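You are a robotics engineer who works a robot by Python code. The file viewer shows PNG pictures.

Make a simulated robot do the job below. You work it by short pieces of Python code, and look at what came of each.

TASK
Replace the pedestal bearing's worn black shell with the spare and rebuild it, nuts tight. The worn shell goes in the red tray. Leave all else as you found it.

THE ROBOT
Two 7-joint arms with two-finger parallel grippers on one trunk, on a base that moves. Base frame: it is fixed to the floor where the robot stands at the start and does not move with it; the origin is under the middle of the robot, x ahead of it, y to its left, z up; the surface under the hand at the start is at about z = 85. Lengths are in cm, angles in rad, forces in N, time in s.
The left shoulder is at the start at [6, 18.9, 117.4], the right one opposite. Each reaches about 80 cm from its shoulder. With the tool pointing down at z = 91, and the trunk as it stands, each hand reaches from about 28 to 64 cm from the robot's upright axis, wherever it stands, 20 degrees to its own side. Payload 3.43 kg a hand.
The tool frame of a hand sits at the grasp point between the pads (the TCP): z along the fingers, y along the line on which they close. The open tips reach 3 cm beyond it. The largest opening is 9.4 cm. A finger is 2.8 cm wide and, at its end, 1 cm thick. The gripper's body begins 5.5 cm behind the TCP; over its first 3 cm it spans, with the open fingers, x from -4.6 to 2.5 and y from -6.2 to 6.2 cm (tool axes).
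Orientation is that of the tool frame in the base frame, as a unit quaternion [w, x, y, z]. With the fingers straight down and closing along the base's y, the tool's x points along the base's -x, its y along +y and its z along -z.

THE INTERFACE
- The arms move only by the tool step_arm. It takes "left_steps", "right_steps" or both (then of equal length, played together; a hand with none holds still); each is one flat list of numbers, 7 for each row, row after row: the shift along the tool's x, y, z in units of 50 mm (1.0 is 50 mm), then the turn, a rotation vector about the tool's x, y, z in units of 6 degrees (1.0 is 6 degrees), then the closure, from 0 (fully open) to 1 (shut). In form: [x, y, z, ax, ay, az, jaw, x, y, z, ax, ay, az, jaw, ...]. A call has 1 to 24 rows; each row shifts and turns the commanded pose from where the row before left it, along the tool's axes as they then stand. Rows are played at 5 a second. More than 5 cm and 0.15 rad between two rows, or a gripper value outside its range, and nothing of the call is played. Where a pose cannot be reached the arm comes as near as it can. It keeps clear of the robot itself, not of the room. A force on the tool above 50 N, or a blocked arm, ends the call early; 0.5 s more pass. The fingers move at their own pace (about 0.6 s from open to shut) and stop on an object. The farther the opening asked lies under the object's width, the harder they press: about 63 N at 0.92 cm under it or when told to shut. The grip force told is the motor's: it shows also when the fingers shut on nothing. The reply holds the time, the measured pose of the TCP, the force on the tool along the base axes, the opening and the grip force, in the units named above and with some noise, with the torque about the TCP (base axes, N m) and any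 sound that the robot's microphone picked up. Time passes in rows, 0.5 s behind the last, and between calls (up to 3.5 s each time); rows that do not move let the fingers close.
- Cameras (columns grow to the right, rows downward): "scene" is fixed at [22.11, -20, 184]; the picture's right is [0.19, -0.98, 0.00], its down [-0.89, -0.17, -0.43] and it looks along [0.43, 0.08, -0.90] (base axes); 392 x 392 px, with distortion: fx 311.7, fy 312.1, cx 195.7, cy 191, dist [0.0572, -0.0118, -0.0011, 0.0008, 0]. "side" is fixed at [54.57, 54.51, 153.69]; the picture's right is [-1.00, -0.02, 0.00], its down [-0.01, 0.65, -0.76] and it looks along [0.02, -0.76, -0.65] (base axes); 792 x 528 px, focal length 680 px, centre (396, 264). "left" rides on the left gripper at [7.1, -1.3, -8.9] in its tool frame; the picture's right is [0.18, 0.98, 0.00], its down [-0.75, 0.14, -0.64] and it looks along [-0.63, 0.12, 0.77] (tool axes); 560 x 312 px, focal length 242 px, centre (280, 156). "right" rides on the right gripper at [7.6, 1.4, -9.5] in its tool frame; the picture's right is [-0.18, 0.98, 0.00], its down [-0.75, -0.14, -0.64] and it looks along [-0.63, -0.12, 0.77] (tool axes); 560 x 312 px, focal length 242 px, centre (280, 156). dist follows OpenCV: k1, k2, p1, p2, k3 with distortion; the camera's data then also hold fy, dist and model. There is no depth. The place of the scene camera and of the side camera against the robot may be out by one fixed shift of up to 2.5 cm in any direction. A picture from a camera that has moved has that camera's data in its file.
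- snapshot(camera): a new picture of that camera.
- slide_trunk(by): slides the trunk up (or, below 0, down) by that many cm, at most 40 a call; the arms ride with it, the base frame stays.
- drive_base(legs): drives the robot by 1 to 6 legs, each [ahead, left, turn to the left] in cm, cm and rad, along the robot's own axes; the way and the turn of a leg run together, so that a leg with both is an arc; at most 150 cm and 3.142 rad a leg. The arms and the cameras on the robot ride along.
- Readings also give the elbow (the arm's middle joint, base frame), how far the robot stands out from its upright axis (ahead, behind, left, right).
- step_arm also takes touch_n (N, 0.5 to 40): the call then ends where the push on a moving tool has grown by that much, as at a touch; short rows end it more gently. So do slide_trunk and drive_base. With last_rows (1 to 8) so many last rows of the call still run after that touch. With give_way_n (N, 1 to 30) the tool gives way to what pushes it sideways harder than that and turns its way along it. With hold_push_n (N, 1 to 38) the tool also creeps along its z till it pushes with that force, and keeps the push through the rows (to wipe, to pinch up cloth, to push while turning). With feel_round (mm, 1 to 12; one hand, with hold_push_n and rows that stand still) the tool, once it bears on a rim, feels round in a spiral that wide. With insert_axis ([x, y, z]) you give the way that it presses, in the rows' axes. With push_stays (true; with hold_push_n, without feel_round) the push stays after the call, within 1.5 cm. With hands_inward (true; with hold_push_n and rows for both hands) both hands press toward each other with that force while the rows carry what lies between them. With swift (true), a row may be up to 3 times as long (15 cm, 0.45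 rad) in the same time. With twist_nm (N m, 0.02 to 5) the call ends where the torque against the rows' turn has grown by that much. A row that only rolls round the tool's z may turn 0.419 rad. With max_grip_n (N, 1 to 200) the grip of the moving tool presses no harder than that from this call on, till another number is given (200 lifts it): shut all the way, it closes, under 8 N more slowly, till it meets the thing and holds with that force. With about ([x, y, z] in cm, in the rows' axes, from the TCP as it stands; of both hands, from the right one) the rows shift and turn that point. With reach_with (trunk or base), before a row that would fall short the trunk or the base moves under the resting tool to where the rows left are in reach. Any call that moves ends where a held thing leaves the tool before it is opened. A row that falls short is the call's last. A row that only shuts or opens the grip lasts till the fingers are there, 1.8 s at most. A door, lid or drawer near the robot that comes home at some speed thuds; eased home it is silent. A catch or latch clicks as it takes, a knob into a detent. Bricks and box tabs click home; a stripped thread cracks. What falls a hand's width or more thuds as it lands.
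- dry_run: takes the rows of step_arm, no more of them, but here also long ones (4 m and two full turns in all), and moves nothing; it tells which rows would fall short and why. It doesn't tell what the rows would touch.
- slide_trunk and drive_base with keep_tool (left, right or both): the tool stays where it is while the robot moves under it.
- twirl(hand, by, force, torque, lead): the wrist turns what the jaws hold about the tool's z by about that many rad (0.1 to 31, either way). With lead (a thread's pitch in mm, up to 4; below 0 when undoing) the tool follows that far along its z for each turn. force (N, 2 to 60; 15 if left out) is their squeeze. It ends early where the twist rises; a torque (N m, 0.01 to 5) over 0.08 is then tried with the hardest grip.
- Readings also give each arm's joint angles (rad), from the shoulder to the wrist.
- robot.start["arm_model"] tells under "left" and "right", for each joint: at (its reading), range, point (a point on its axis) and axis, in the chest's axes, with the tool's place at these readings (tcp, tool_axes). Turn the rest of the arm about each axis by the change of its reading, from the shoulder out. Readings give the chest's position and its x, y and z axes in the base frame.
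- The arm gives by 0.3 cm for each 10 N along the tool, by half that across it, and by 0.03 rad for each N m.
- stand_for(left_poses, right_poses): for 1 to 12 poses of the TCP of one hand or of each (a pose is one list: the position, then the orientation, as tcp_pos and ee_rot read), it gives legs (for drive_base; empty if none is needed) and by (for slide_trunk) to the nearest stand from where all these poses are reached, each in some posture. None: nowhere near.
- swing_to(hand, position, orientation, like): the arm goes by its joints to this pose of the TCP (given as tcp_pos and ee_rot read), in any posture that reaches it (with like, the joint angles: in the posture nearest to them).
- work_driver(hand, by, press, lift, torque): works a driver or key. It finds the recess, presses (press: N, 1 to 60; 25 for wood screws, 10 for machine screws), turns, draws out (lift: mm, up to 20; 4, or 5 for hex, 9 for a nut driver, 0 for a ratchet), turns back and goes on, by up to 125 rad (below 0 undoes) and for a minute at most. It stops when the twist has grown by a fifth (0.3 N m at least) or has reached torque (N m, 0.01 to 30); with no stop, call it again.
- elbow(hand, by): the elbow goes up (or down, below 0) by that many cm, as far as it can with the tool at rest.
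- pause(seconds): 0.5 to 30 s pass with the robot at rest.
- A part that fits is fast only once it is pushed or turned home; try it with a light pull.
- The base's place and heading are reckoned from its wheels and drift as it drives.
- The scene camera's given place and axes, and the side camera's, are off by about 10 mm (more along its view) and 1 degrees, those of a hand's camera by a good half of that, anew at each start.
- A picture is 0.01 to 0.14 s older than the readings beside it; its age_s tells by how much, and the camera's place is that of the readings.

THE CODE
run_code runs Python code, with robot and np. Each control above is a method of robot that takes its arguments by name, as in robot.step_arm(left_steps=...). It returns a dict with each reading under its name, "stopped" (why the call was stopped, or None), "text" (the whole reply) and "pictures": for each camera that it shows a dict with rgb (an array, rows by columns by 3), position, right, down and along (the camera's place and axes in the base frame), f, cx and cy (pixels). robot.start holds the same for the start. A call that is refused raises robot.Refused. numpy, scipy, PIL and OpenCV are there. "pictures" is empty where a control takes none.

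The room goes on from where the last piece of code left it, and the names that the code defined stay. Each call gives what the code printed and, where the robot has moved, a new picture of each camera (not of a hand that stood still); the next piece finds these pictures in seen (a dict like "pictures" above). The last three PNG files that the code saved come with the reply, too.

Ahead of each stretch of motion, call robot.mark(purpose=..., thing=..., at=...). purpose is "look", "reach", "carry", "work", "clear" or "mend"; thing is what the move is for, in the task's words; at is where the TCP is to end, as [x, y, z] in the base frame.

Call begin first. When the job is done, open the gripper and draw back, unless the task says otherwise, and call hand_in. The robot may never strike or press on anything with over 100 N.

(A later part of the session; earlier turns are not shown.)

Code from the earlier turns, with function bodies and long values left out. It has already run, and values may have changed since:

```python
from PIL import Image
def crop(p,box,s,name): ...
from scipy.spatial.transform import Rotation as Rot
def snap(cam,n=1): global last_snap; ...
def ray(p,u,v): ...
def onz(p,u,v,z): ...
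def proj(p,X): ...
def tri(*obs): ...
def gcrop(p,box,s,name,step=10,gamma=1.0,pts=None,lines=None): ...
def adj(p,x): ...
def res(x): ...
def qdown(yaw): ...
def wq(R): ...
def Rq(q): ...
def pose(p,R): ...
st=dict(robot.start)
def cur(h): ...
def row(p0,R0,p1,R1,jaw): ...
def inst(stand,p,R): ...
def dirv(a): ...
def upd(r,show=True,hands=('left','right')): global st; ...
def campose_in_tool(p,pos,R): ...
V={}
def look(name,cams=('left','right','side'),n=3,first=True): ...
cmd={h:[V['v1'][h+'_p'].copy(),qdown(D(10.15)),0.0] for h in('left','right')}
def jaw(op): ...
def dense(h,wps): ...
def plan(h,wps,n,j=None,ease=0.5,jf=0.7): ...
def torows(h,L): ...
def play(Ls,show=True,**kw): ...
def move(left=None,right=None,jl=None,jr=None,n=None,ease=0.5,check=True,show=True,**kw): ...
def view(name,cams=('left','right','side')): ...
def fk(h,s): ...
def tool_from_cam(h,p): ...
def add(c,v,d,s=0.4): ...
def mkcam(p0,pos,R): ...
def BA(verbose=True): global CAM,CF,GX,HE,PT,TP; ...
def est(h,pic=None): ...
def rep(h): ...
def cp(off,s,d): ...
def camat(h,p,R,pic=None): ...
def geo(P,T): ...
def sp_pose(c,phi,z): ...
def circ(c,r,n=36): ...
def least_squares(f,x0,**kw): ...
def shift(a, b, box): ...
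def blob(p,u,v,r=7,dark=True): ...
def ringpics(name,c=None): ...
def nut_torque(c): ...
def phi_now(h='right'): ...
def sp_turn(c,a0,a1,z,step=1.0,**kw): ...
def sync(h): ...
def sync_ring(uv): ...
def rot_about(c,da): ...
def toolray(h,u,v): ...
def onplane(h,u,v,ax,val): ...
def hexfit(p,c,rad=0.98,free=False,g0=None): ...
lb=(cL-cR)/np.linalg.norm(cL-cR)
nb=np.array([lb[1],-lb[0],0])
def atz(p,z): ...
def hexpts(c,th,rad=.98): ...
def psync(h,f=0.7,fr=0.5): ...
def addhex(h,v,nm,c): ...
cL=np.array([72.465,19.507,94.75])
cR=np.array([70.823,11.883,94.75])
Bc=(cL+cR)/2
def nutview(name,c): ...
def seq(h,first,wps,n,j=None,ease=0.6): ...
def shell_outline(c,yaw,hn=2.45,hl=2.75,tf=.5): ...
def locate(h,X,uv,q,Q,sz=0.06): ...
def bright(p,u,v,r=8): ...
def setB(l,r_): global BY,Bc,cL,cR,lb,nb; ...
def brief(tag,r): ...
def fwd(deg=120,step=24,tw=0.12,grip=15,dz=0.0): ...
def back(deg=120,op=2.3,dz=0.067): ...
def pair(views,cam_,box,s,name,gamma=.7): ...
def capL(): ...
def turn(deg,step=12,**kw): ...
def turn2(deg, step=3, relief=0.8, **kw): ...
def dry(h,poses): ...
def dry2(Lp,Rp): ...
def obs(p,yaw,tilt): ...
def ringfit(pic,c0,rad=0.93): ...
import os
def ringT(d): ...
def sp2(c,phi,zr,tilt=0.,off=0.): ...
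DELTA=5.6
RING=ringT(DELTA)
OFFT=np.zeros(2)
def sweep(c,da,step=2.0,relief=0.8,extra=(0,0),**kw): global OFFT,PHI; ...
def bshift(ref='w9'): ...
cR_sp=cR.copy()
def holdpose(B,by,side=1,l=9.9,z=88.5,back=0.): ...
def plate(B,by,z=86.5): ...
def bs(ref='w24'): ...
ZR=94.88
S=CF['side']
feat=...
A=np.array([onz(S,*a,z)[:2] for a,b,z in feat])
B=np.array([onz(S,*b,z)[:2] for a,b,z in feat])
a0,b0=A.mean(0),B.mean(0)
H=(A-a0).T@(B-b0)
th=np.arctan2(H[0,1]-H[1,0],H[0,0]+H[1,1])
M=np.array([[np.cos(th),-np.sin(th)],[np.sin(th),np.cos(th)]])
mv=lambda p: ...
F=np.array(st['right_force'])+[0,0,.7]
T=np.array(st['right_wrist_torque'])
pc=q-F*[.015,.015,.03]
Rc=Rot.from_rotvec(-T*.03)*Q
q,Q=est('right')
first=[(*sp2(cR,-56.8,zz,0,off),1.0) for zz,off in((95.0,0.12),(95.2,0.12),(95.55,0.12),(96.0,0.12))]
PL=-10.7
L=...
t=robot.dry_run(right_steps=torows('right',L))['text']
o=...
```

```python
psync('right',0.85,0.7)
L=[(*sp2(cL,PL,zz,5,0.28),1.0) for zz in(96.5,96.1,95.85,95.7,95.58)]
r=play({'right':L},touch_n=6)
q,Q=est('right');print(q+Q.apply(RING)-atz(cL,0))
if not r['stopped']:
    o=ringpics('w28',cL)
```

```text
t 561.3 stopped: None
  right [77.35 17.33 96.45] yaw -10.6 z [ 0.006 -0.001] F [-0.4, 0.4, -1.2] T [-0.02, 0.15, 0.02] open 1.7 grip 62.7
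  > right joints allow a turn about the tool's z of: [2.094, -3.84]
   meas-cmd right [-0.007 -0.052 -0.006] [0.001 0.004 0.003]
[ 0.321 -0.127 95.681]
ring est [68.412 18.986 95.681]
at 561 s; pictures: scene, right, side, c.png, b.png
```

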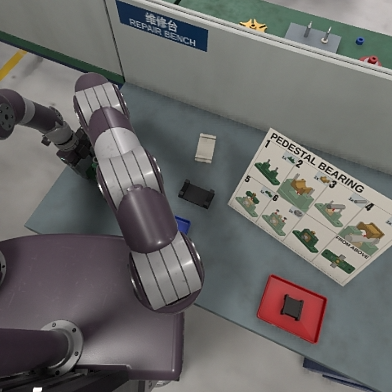

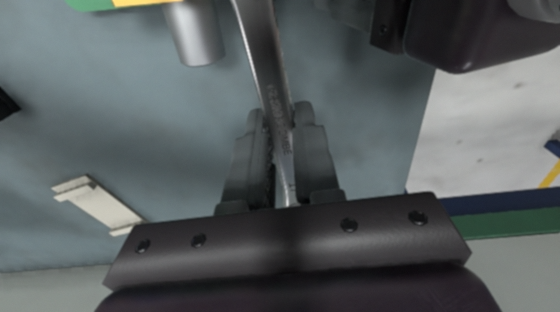

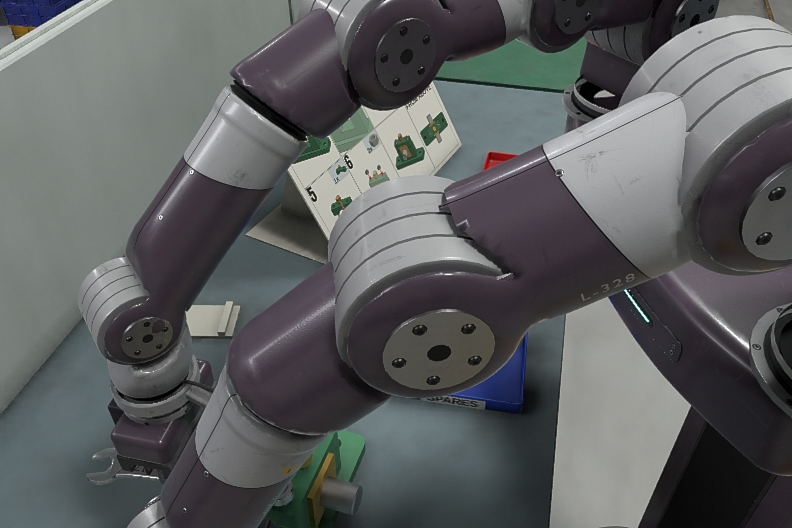

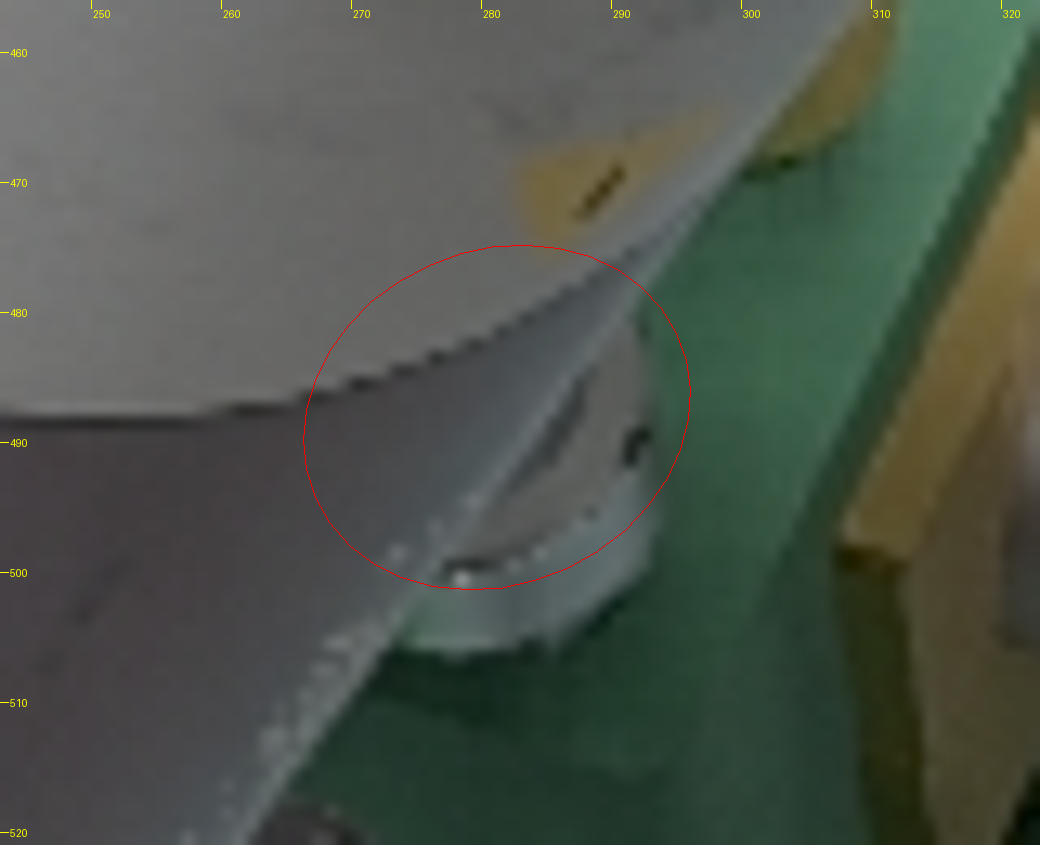

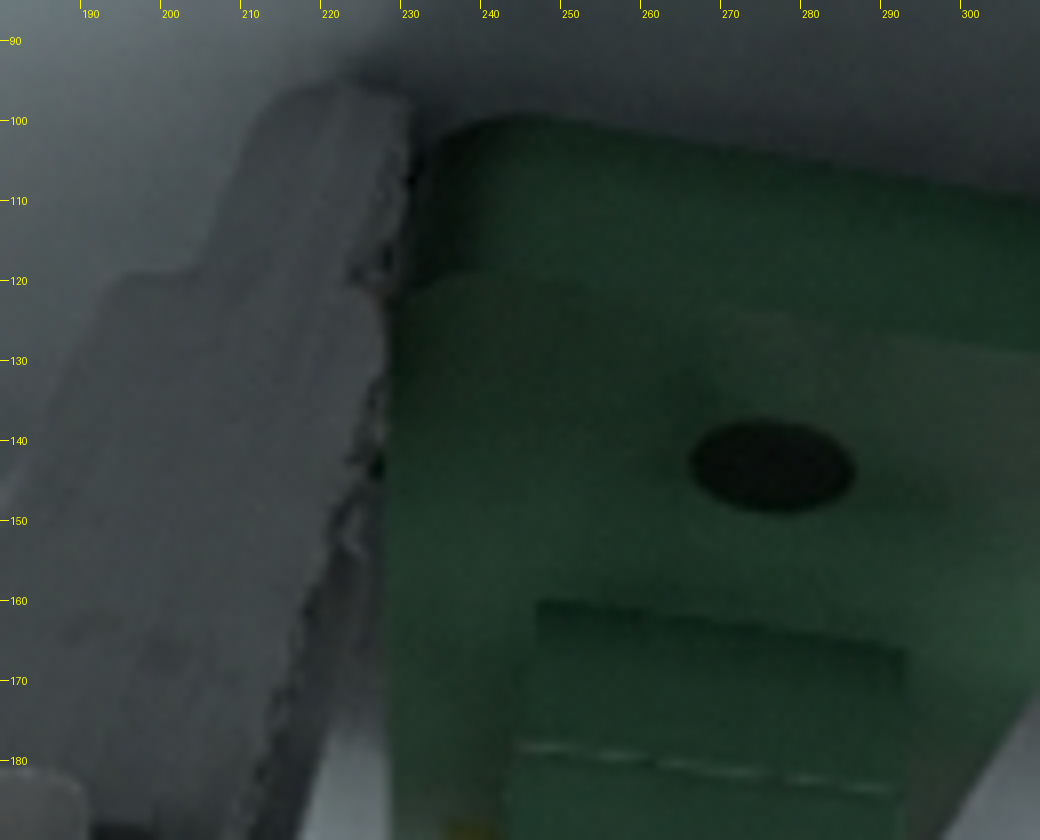

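```python
L=[(*sp2(cL+[0,dy,0],PL,95.52,5,off),1.0) for dy,off in((0.02,0.19),(0.03,0.11),(0.03,0.04),(0.03,-0.01),(0.03,-0.05),(0.03,-0.09))]
r=play({'right':L})
o=ringpics('w29',cL);os.remove('b.png')
q,Q=est('right');print(q+Q.apply(RING)-atz(cL,0))
```

```text
t 562.7 stopped: None
  right [77.24 17.47 96.44] yaw -10.6 z [0.018 0.002] F [7.5, -2.9, -2.5] T [-0.08, -0.22, 0.12] open 1.7 grip 62.9
  > right joints allow a turn about the tool's z of: [0.698, -3.84]
   meas-cmd right [ 0.246 -0.011  0.044] [ 0.004 -0.008  0.003]
ring est [68.252 19.071 95.485]
[ 0.16  -0.042 95.485]
at 563 s; pictures: scene, side, c.png
```

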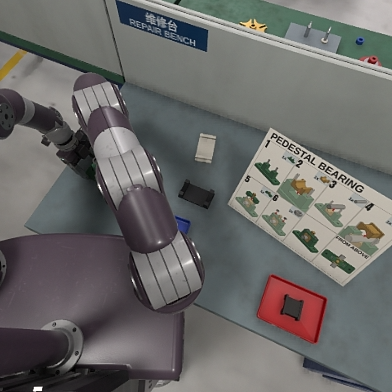

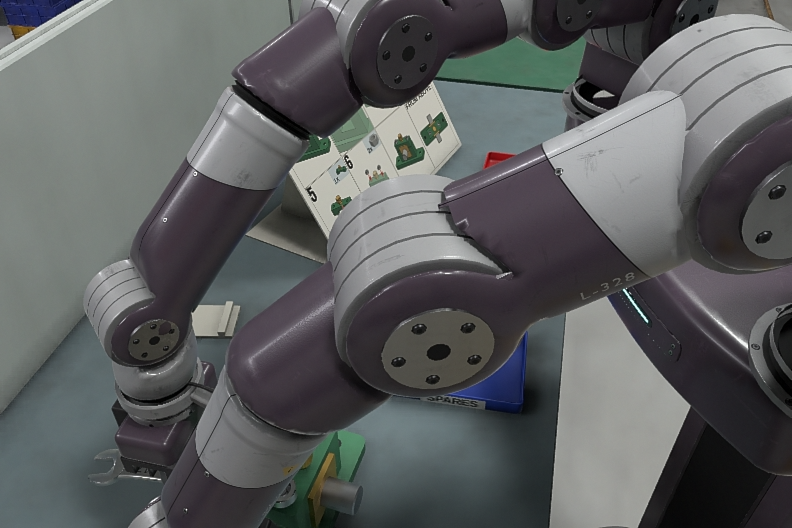

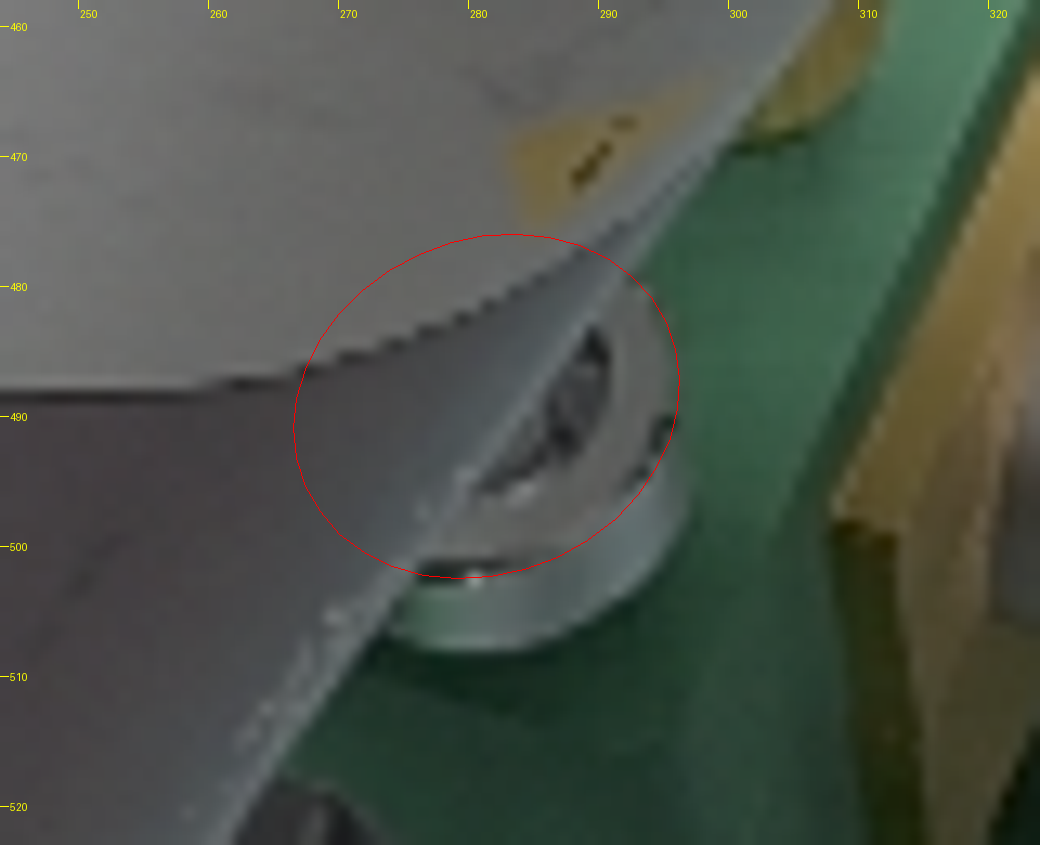

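```python
L=[(*sp2(cL,PL,zz,t,0.07+0.085*t/DELTA*(zz-94.75)/0.8),1.0) for zz,t in((95.5,3.8),(95.44,2.3),(95.36,1.0),(95.25,0.2),(95.1,0),(94.97,0))]
r=play({'right':L},touch_n=14)
if not r['stopped']:
    o=ringpics('w30',cL);os.remove('b.png')
```

```text
t 564.2 stopped: None
  right [77.01 17.48 96.68] yaw -10.6 z [ 0.095 -0.017] F [-0.6, -0.6, -0.9] T [-0.03, 0.02, 0.07] open 1.7 grip 63.3
  > right joints allow a turn about the tool's z of: [0.524, -3.84]
   meas-cmd right [-0.032  0.038  0.04 ] [0.001 0.001 0.002]
ring est [68.182 19.122 94.962]
at 564 s; pictures: scene, right, side, c.png
```

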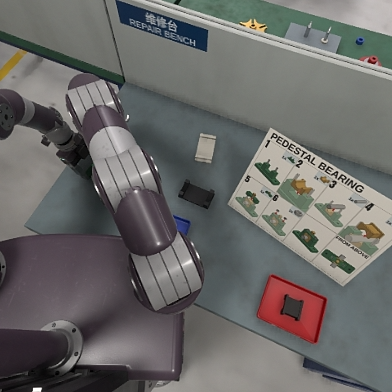

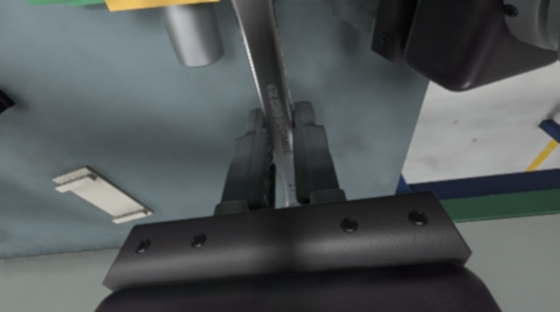

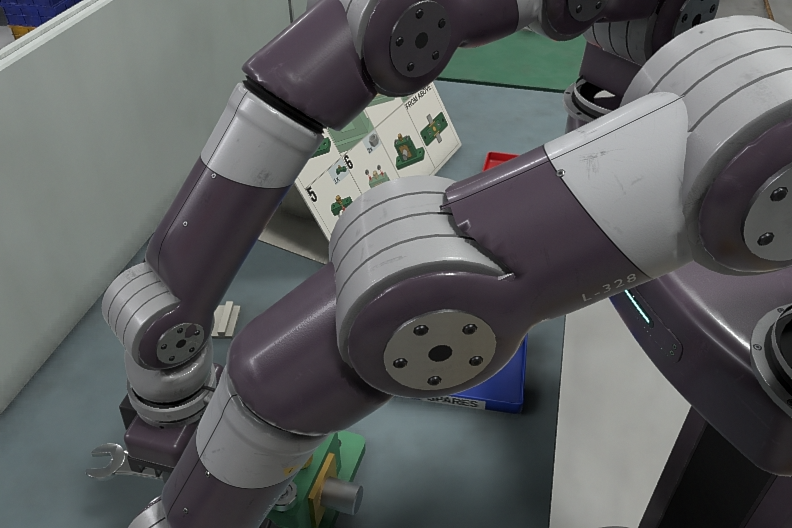

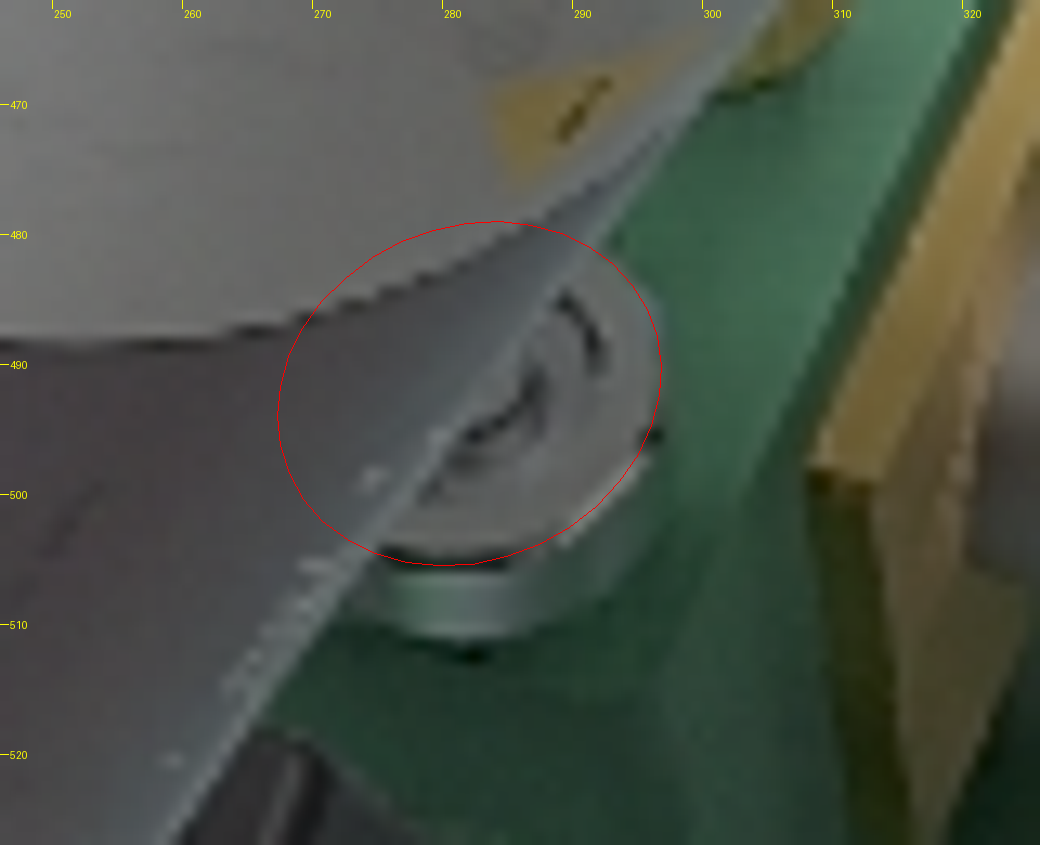

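```python
robot.mark(purpose='work',thing='left nut',at=[float(x) for x in sp2(cL,-68,94.97)[0]])
PHI=PL;OFFT=np.array([0.07,0.0]);ZR=94.93
print(dry('right',[sp2(cL,a,ZR) for a in(-30,-50,-70)]))
r=sweep(cL,-26,relief=0.0,touch_n=12);print(bs('w30'))
for da in(-12,-9):
    if r['stopped'] or nut_torque(cL)>1.3:break
    r=sweep(cL,da,relief=0.3,touch_n=12);print(bs('w30'))
o=ringpics('w31',cL);os.remove('b.png')
```

```text
every row is in reach
cmd phi -36.7 meas -35.1 torque 1.35 F(along,across,z) -0.3 7.5 -3.0 T [0.33, 0.01, 0.66] open 1.71 None []
(array([-0.71,  1.23,  0.95]), array([ 0.12, -0.59,  0.99]), 'Fl', [-1.6, -2.9, 0.5], [-0.26, -0.95, -0.34])
ring est [68.284 19.114 94.92 ]
at 567 s; pictures: scene, right, side, c.png
```

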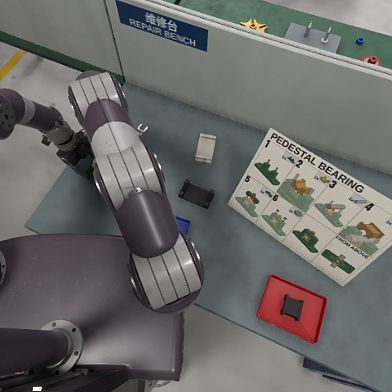

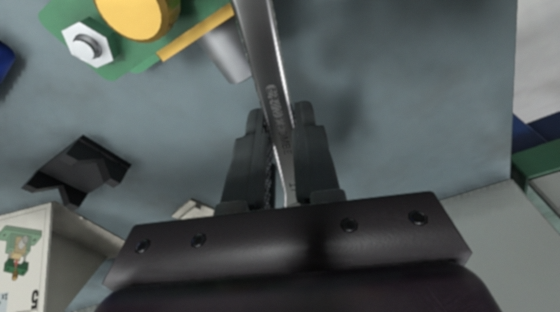

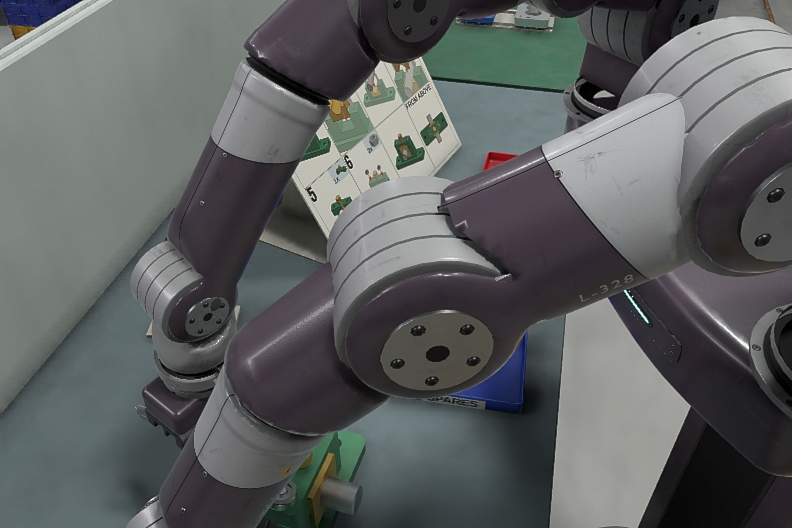

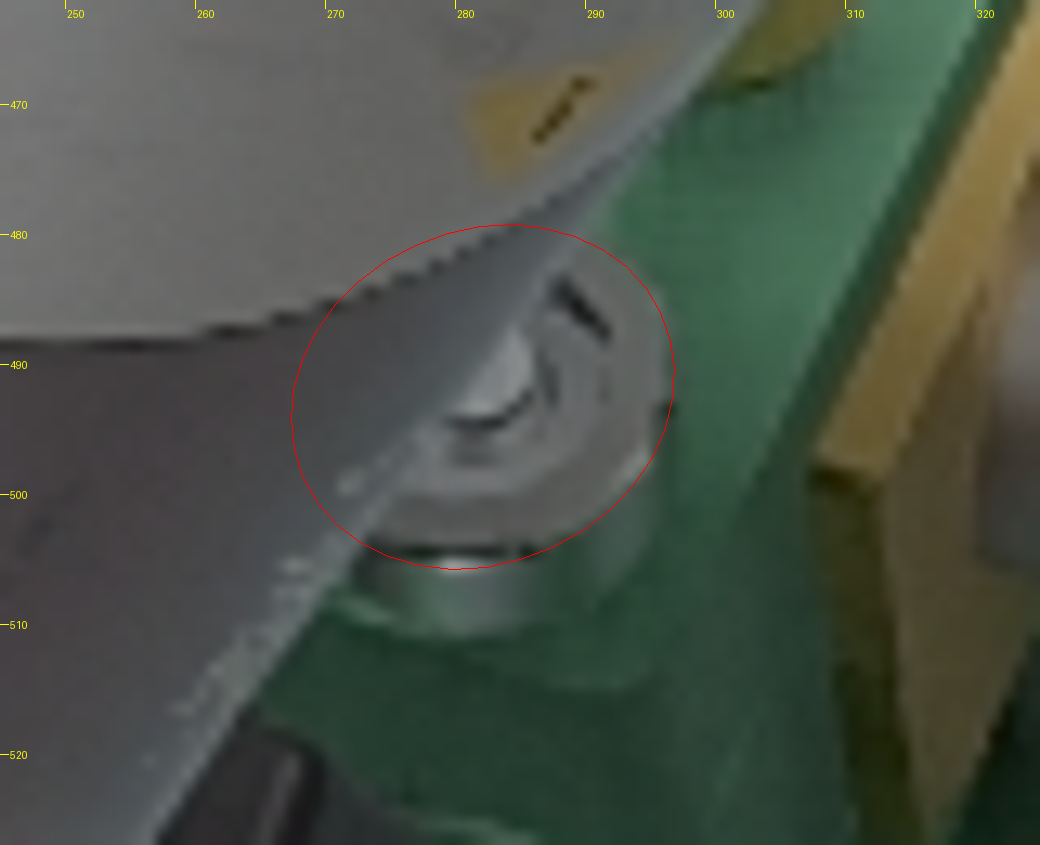

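```python
r=sweep(cL,-5,step=1.25,relief=0.0,touch_n=12);print(bs('w31'),phi_now('left'))
o=ringpics('w32',cL);os.remove('b.png')
ims=[]
for k in('w30','w31','w32'):
    gcrop(V[k]['side'],(270,425,372,528),6,'t.png',gamma=0.7);ims.append(np.array(Image.open('t.png')))
Image.fromarray(np.hstack(ims)).save('a.png');os.remove('t.png')
```

```text
cmd phi -41.7 meas -40.2 torque 1.30 F(along,across,z) -0.6 7.9 -3.1 T [-0.11, -0.28, 0.57] open 1.71 None []
(array([-0.07,  0.33,  1.  ]), array([ 0.14, -0.1 ,  1.  ]), 'Fl', [2.4, -0.8, -0.1], [0.27, 0.63, -0.55]) 253.72824593717678
ring est [68.282 19.129 94.914]
at 568 s; pictures: scene, right, side, c.png, a.png
```

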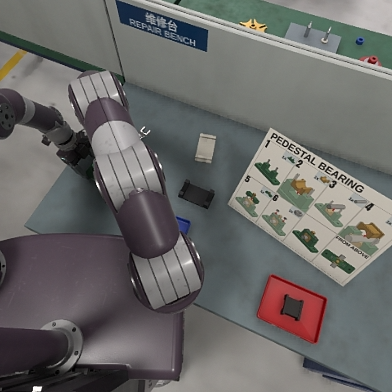

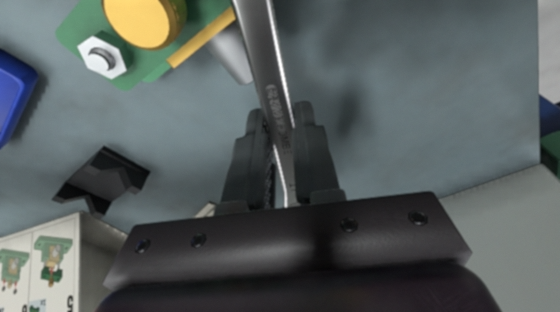

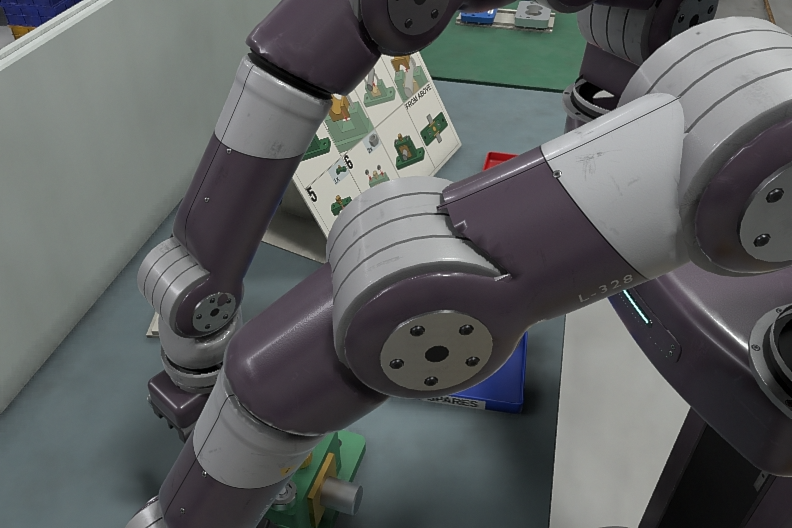

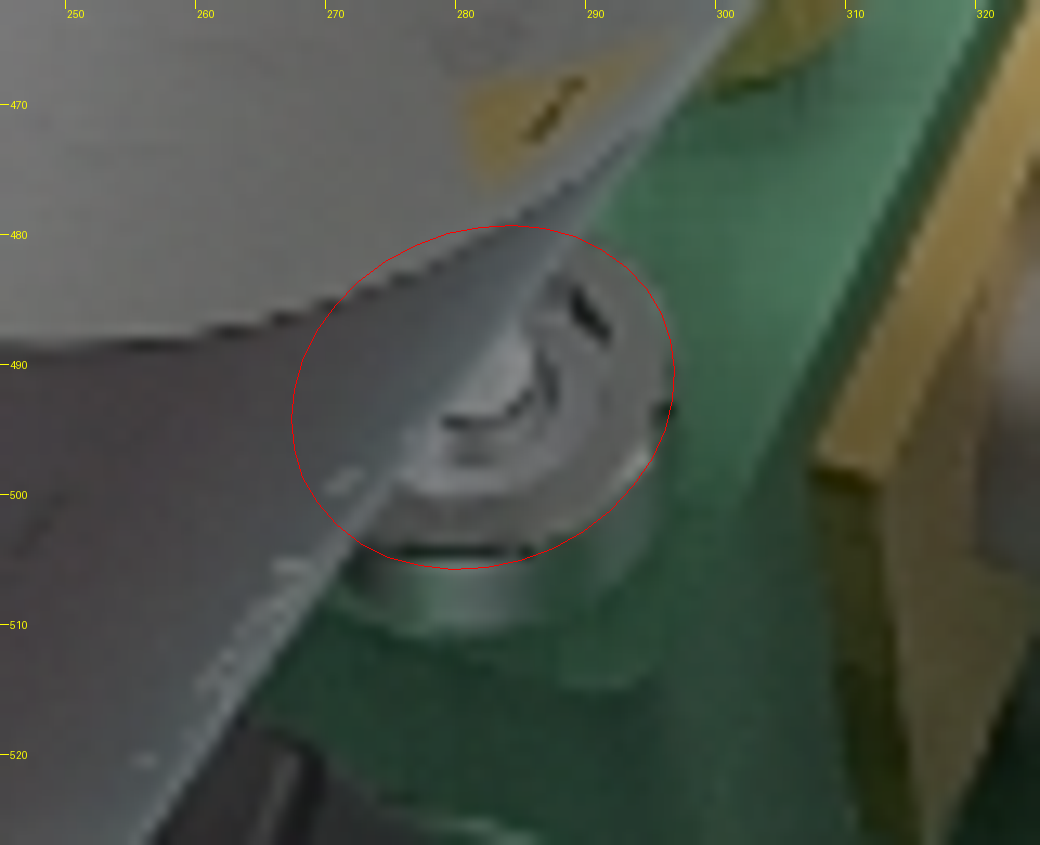

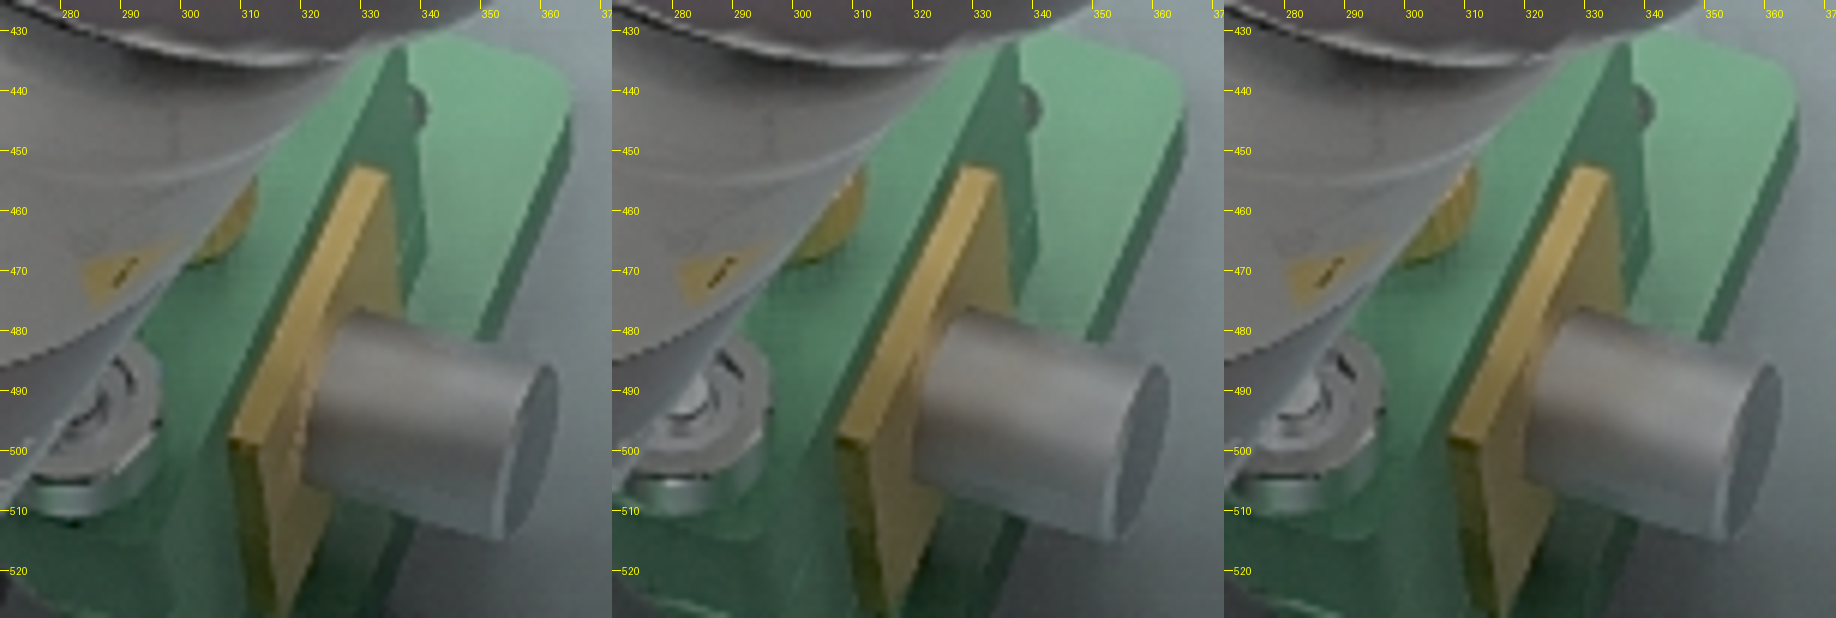

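```python
for da in(-8,-7,-7,-6):
    r=sweep(cL,da,step=1.75,relief=0.15,touch_n=9);print(bs('w31')[:3],round(phi_now('left'),1))
    if r['stopped'] or nut_torque(cL)>1.8 or phi_now('left')<252.7:break
o=ringpics('w33',cL);os.remove('b.png')
ims=[]
for k in('w32','w33'):
    gcrop(V[k]['side'],(260,420,380,528),7,'t.png',gamma=0.7);ims.append(np.array(Image.open('t.png')))
Image.fromarray(np.hstack(ims)).save('a.png');os.remove('t.png')
```

```text
cmd phi -49.7 meas -47.9 torque 1.37 F(along,across,z) -2.6 7.2 -5.3 T [0.39, 0.11, 0.71] open 1.71 None []
(array([-0.01,  0.49,  0.99]), array([ 0.47, -0.45,  0.99]), 'Fl') 253.6
cmd phi -56.7 meas -54.3 torque 1.56 F(along,across,z) -1.2 6.0 -1.8 T [0.35, 0.31, 1.01] open 1.71 None []
(array([0.3 , 0.52, 0.99]), array([ 0.84, -0.99,  0.98]), 'Fl') 253.6
cmd phi -63.7 meas -61.1 torque 1.74 F(along,across,z) -2.3 5.3 -2.4 T [0.15, 0.34, 1.24] open 1.71 None []
(array([0.47, 0.59, 0.98]), array([ 1.29, -1.26,  0.96]), 'Fl') 253.5
cmd phi -69.7 meas -64.5 torque 0.66 F(along,across,z) -1.9 2.9 -4.4 T [-0.1, -0.24, 0.38] open 1.71 stopped in row 4 (right hand): the force on the tool changed by as much as was asked; the commanded pose now lies on the row's line, as far along as the tool got []
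(array([3.71, 2.83, 0.96]), array([6.81, 0.57, 0.88]), 'Fl') 251.6
ring est [67.967 19.019 94.922]
at 574 s; pictures: scene, right, side, c.png, a.png
```

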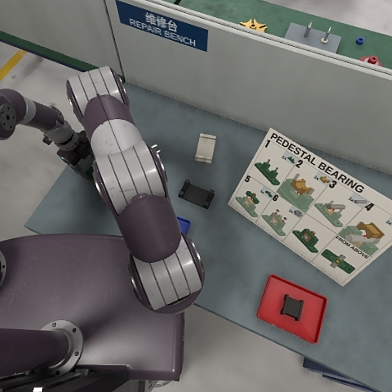

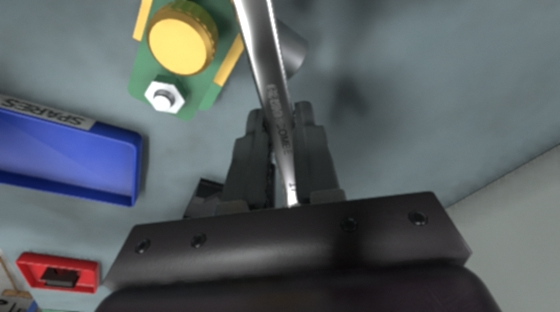

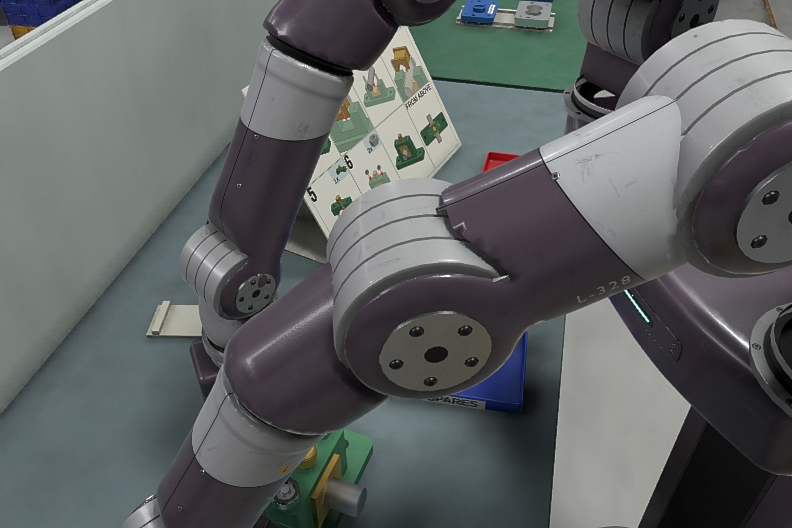

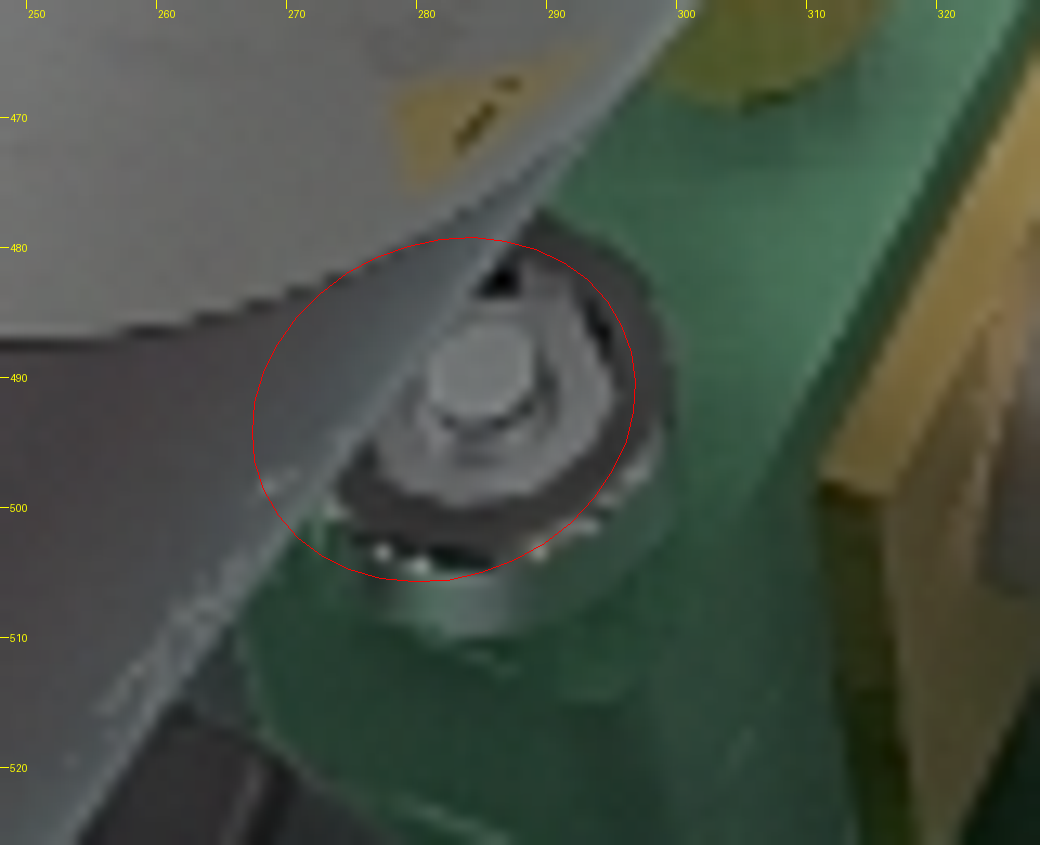

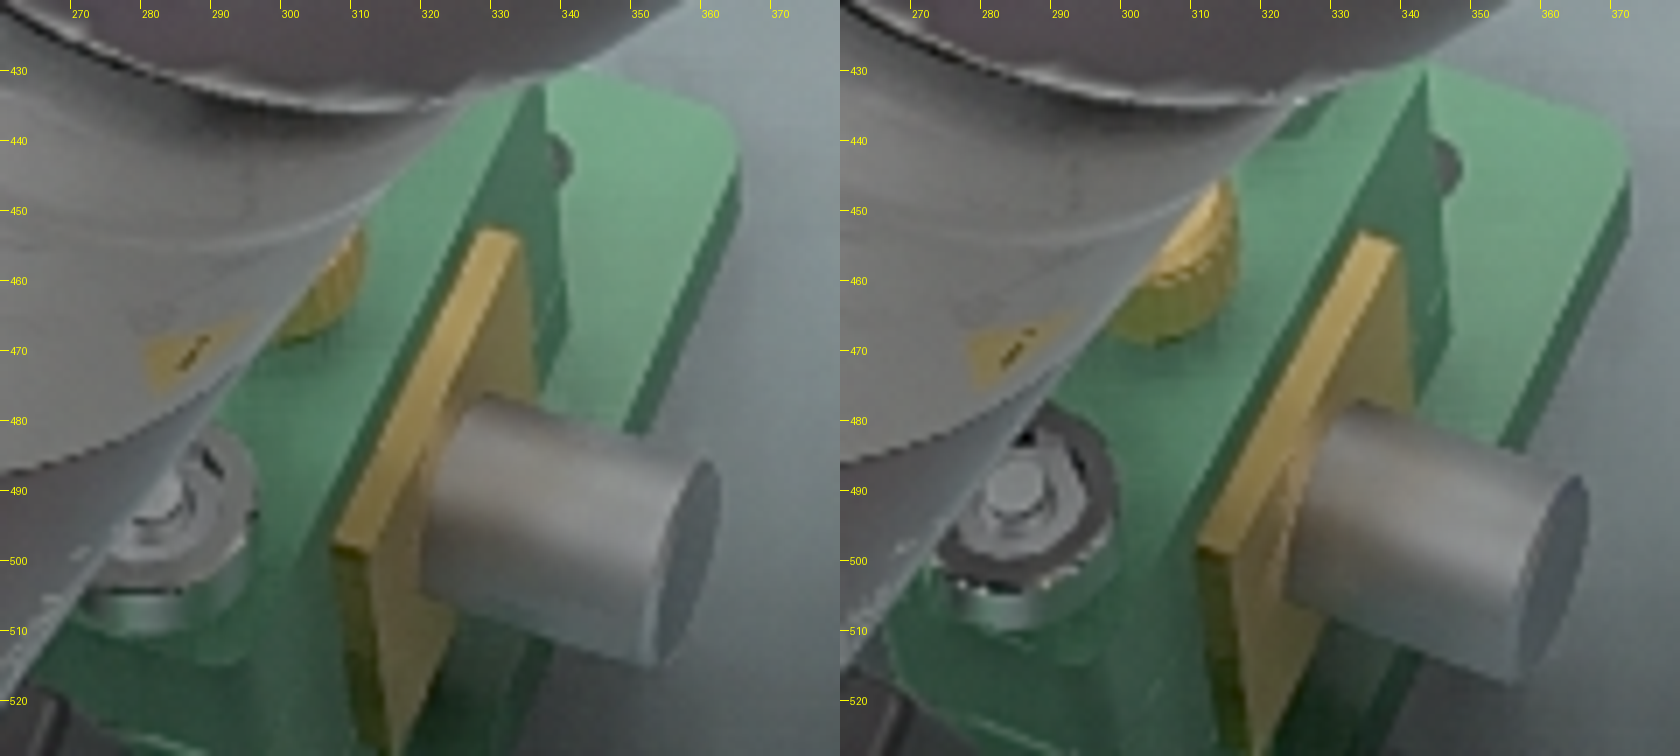

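```python
feat=[((321.7,452.0),(334.2,452.8),92.92),((304.5,498.0),(310.7,497.7),92.92),((355.3,440),(372.7,444),86.5),((353.7,498),(361.7,503),90.4)]
A=np.array([onz(S,*a,z)[:2] for a,b,z in feat]);B=np.array([onz(S,*b,z)[:2] for a,b,z in feat])
a0,b0=A.mean(0),B.mean(0);H=(A-a0).T@(B-b0);th=np.arctan2(H[0,1]-H[1,0],H[0,0]+H[1,1]);M=np.array([[np.cos(th),-np.sin(th)],[np.sin(th),np.cos(th)]])
cL24=np.array([68.342,19.327]);cR24=2*np.array([67.503,15.519])-cL24
setB(mv(cL24),mv(cR24));print(cL,onz(S,285.2,489.2,95.25))
q,Q=est('right');F=np.array(st['right_force'])+[0,0,1.2];T=np.array(st['right_wrist_torque'])
cmd['right'][0]=q-F*[.02,.02,.015];cmd['right'][1]=Rot.from_rotvec([0,0,-T[2]*.03])*Q
robot.mark(purpose='carry',thing='spanner back to its rest',at=[86.5,-12.9,88.65])
print(q+Q.apply(RING),cL+0.1*dirv(-61))
r=move(right=[sp2(cL,-61.2,94.97,0,0.1)],n=3,ease=0.3)
print(nut_torque(cL))
```

```text
bearing [66.482 15.306 94.75 ] -19.74776492897392 7.798662705874648
[67.8   18.976 94.75 ] [67.793 18.972 95.25 ]
[67.967 19.019 94.922] [67.848 18.888 94.75 ]
t 575.0 stopped: None
  right [72.11 10.85 96.66] yaw -61.7 z [ 0.046 -0.083] F [0.6, 1.7, -1.5] T [0.05, -0.02, -0.11] open 1.7 grip 63.1
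  > right joints allow a turn about the tool's z of: [1.047, -4.712]
   meas-cmd right [-0.108 -0.13   0.02 ] [ 0.003  0.001 -0.008]
0.012025607933859303
at 575 s; pictures: scene, right, side
```

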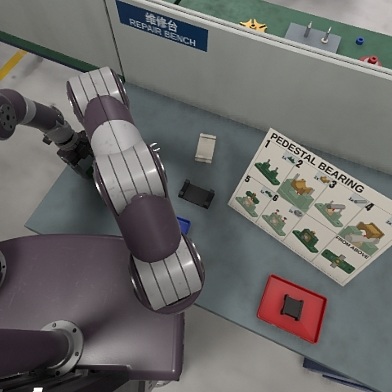

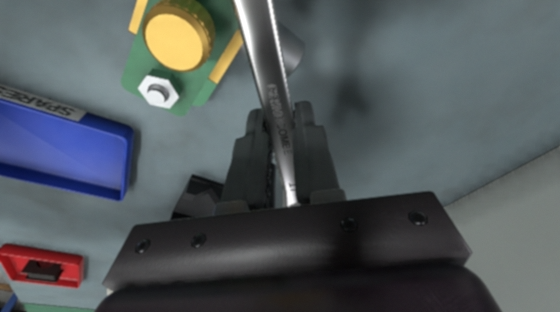

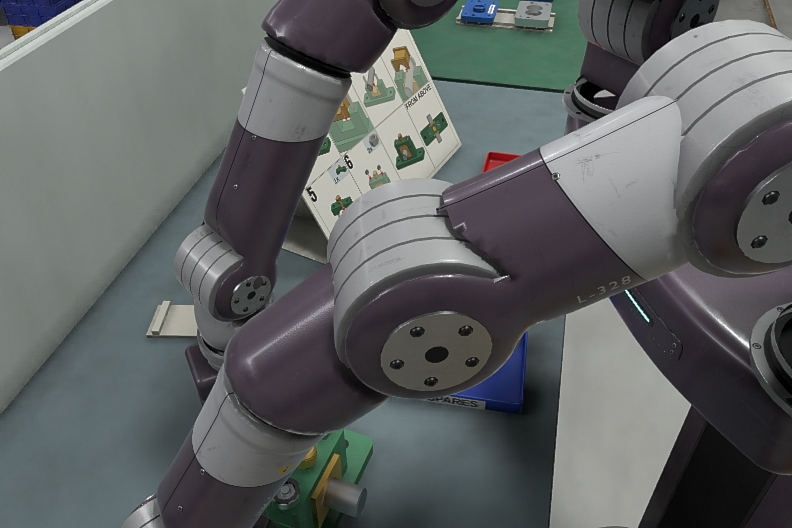

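```python
c1=cL+[0.02,0.05,0];RESTR=np.array([77.2,-12.88,87.0])
first=[(*sp2(c1,-61.2,zz,0,0.1),1.0) for zz in(95.15,95.5,96.0)]
L=seq('right',first,[sp2(c1,-61.2,96.9,0,0.1),sp2(c1+[1.2,-0.6,0],-56,98.3),sp2((73,8,0),-32,98.0),sp2((76.9,-10.5,0),-5,91.5),sp2(RESTR,0,87.9)],19,ease=0.6)
t=robot.dry_run(right_steps=torows('right',L))['text'];print(t[:300])
print([tuple(np.round([(x-Bc)@lb,(x-Bc)@nb,x[2]],1).tolist()) for x in [p+R.apply(RING) for p,R,_ in L]])
if 'every row' in t:
    r=play({'right':L})
    o=view('w34');q,Q=rep('right');print(q+Q.apply(RING))
    gcrop(o['side'],(110,260,290,350),7,'a.png',gamma=0.8,lines=[proj(CF['side'],circ(q+Q.apply(RING),1.38))])
    Image.fromarray(np.hstack([V['w10']['right']['rgb'][:230,180:400],o['right']['rgb'][:230,180:400]])).resize((1760,920),Image.BICUBIC).save('b.png')
```

```text
every row is in reach
[(3.9, 0.1, 95.2), (3.9, 0.1, 95.5), (3.9, 0.1, 96.0), (3.9, 0.1, 96.8), (3.8, 0.2, 97.5), (3.8, 0.9, 98.2), (3.7, 1.7, 98.3), (3.1, 2.6, 98.3), (1.8, 3.9, 98.3), (-0.2, 5.5, 98.2), (-2.7, 7.3, 98.1), (-5.3, 9.1, 97.9), (-8.2, 11.0, 97.4), (-11.4, 13.0, 96.5), (-14.4, 14.9, 95.3), (-17.0, 16.5, 94.0), (-19.1, 17.6, 92.8), (-20.5, 18.4, 91.7), (-21.4, 18.9, 90.7), (-22.1, 19.2, 89.6), (-22.5, 19.4, 88.7), (-22.9, 19.6, 87.9)]
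t 580.4 stopped: None
  right [ 86.08 -13.    89.48] yaw -0.2 z [ 0.094 -0.   ] F [-0.3, -0.4, -1.2] T [-0.04, -0.01, 0.02] open 1.7 grip 63.0
  > right joints allow a turn about the tool's z of: [2.967, -2.967]
   meas-cmd right [-0.155 -0.14  -0.09 ] [ 0.     0.004 -0.004]
  est right [ 86.152 -12.966  89.482] est-cmd [-0.083 -0.106 -0.088] [ 0.     0.003 -0.004]
[ 77.112 -12.953  87.841]
at 580 s; pictures: scene, right, side, a.png, b.png
```

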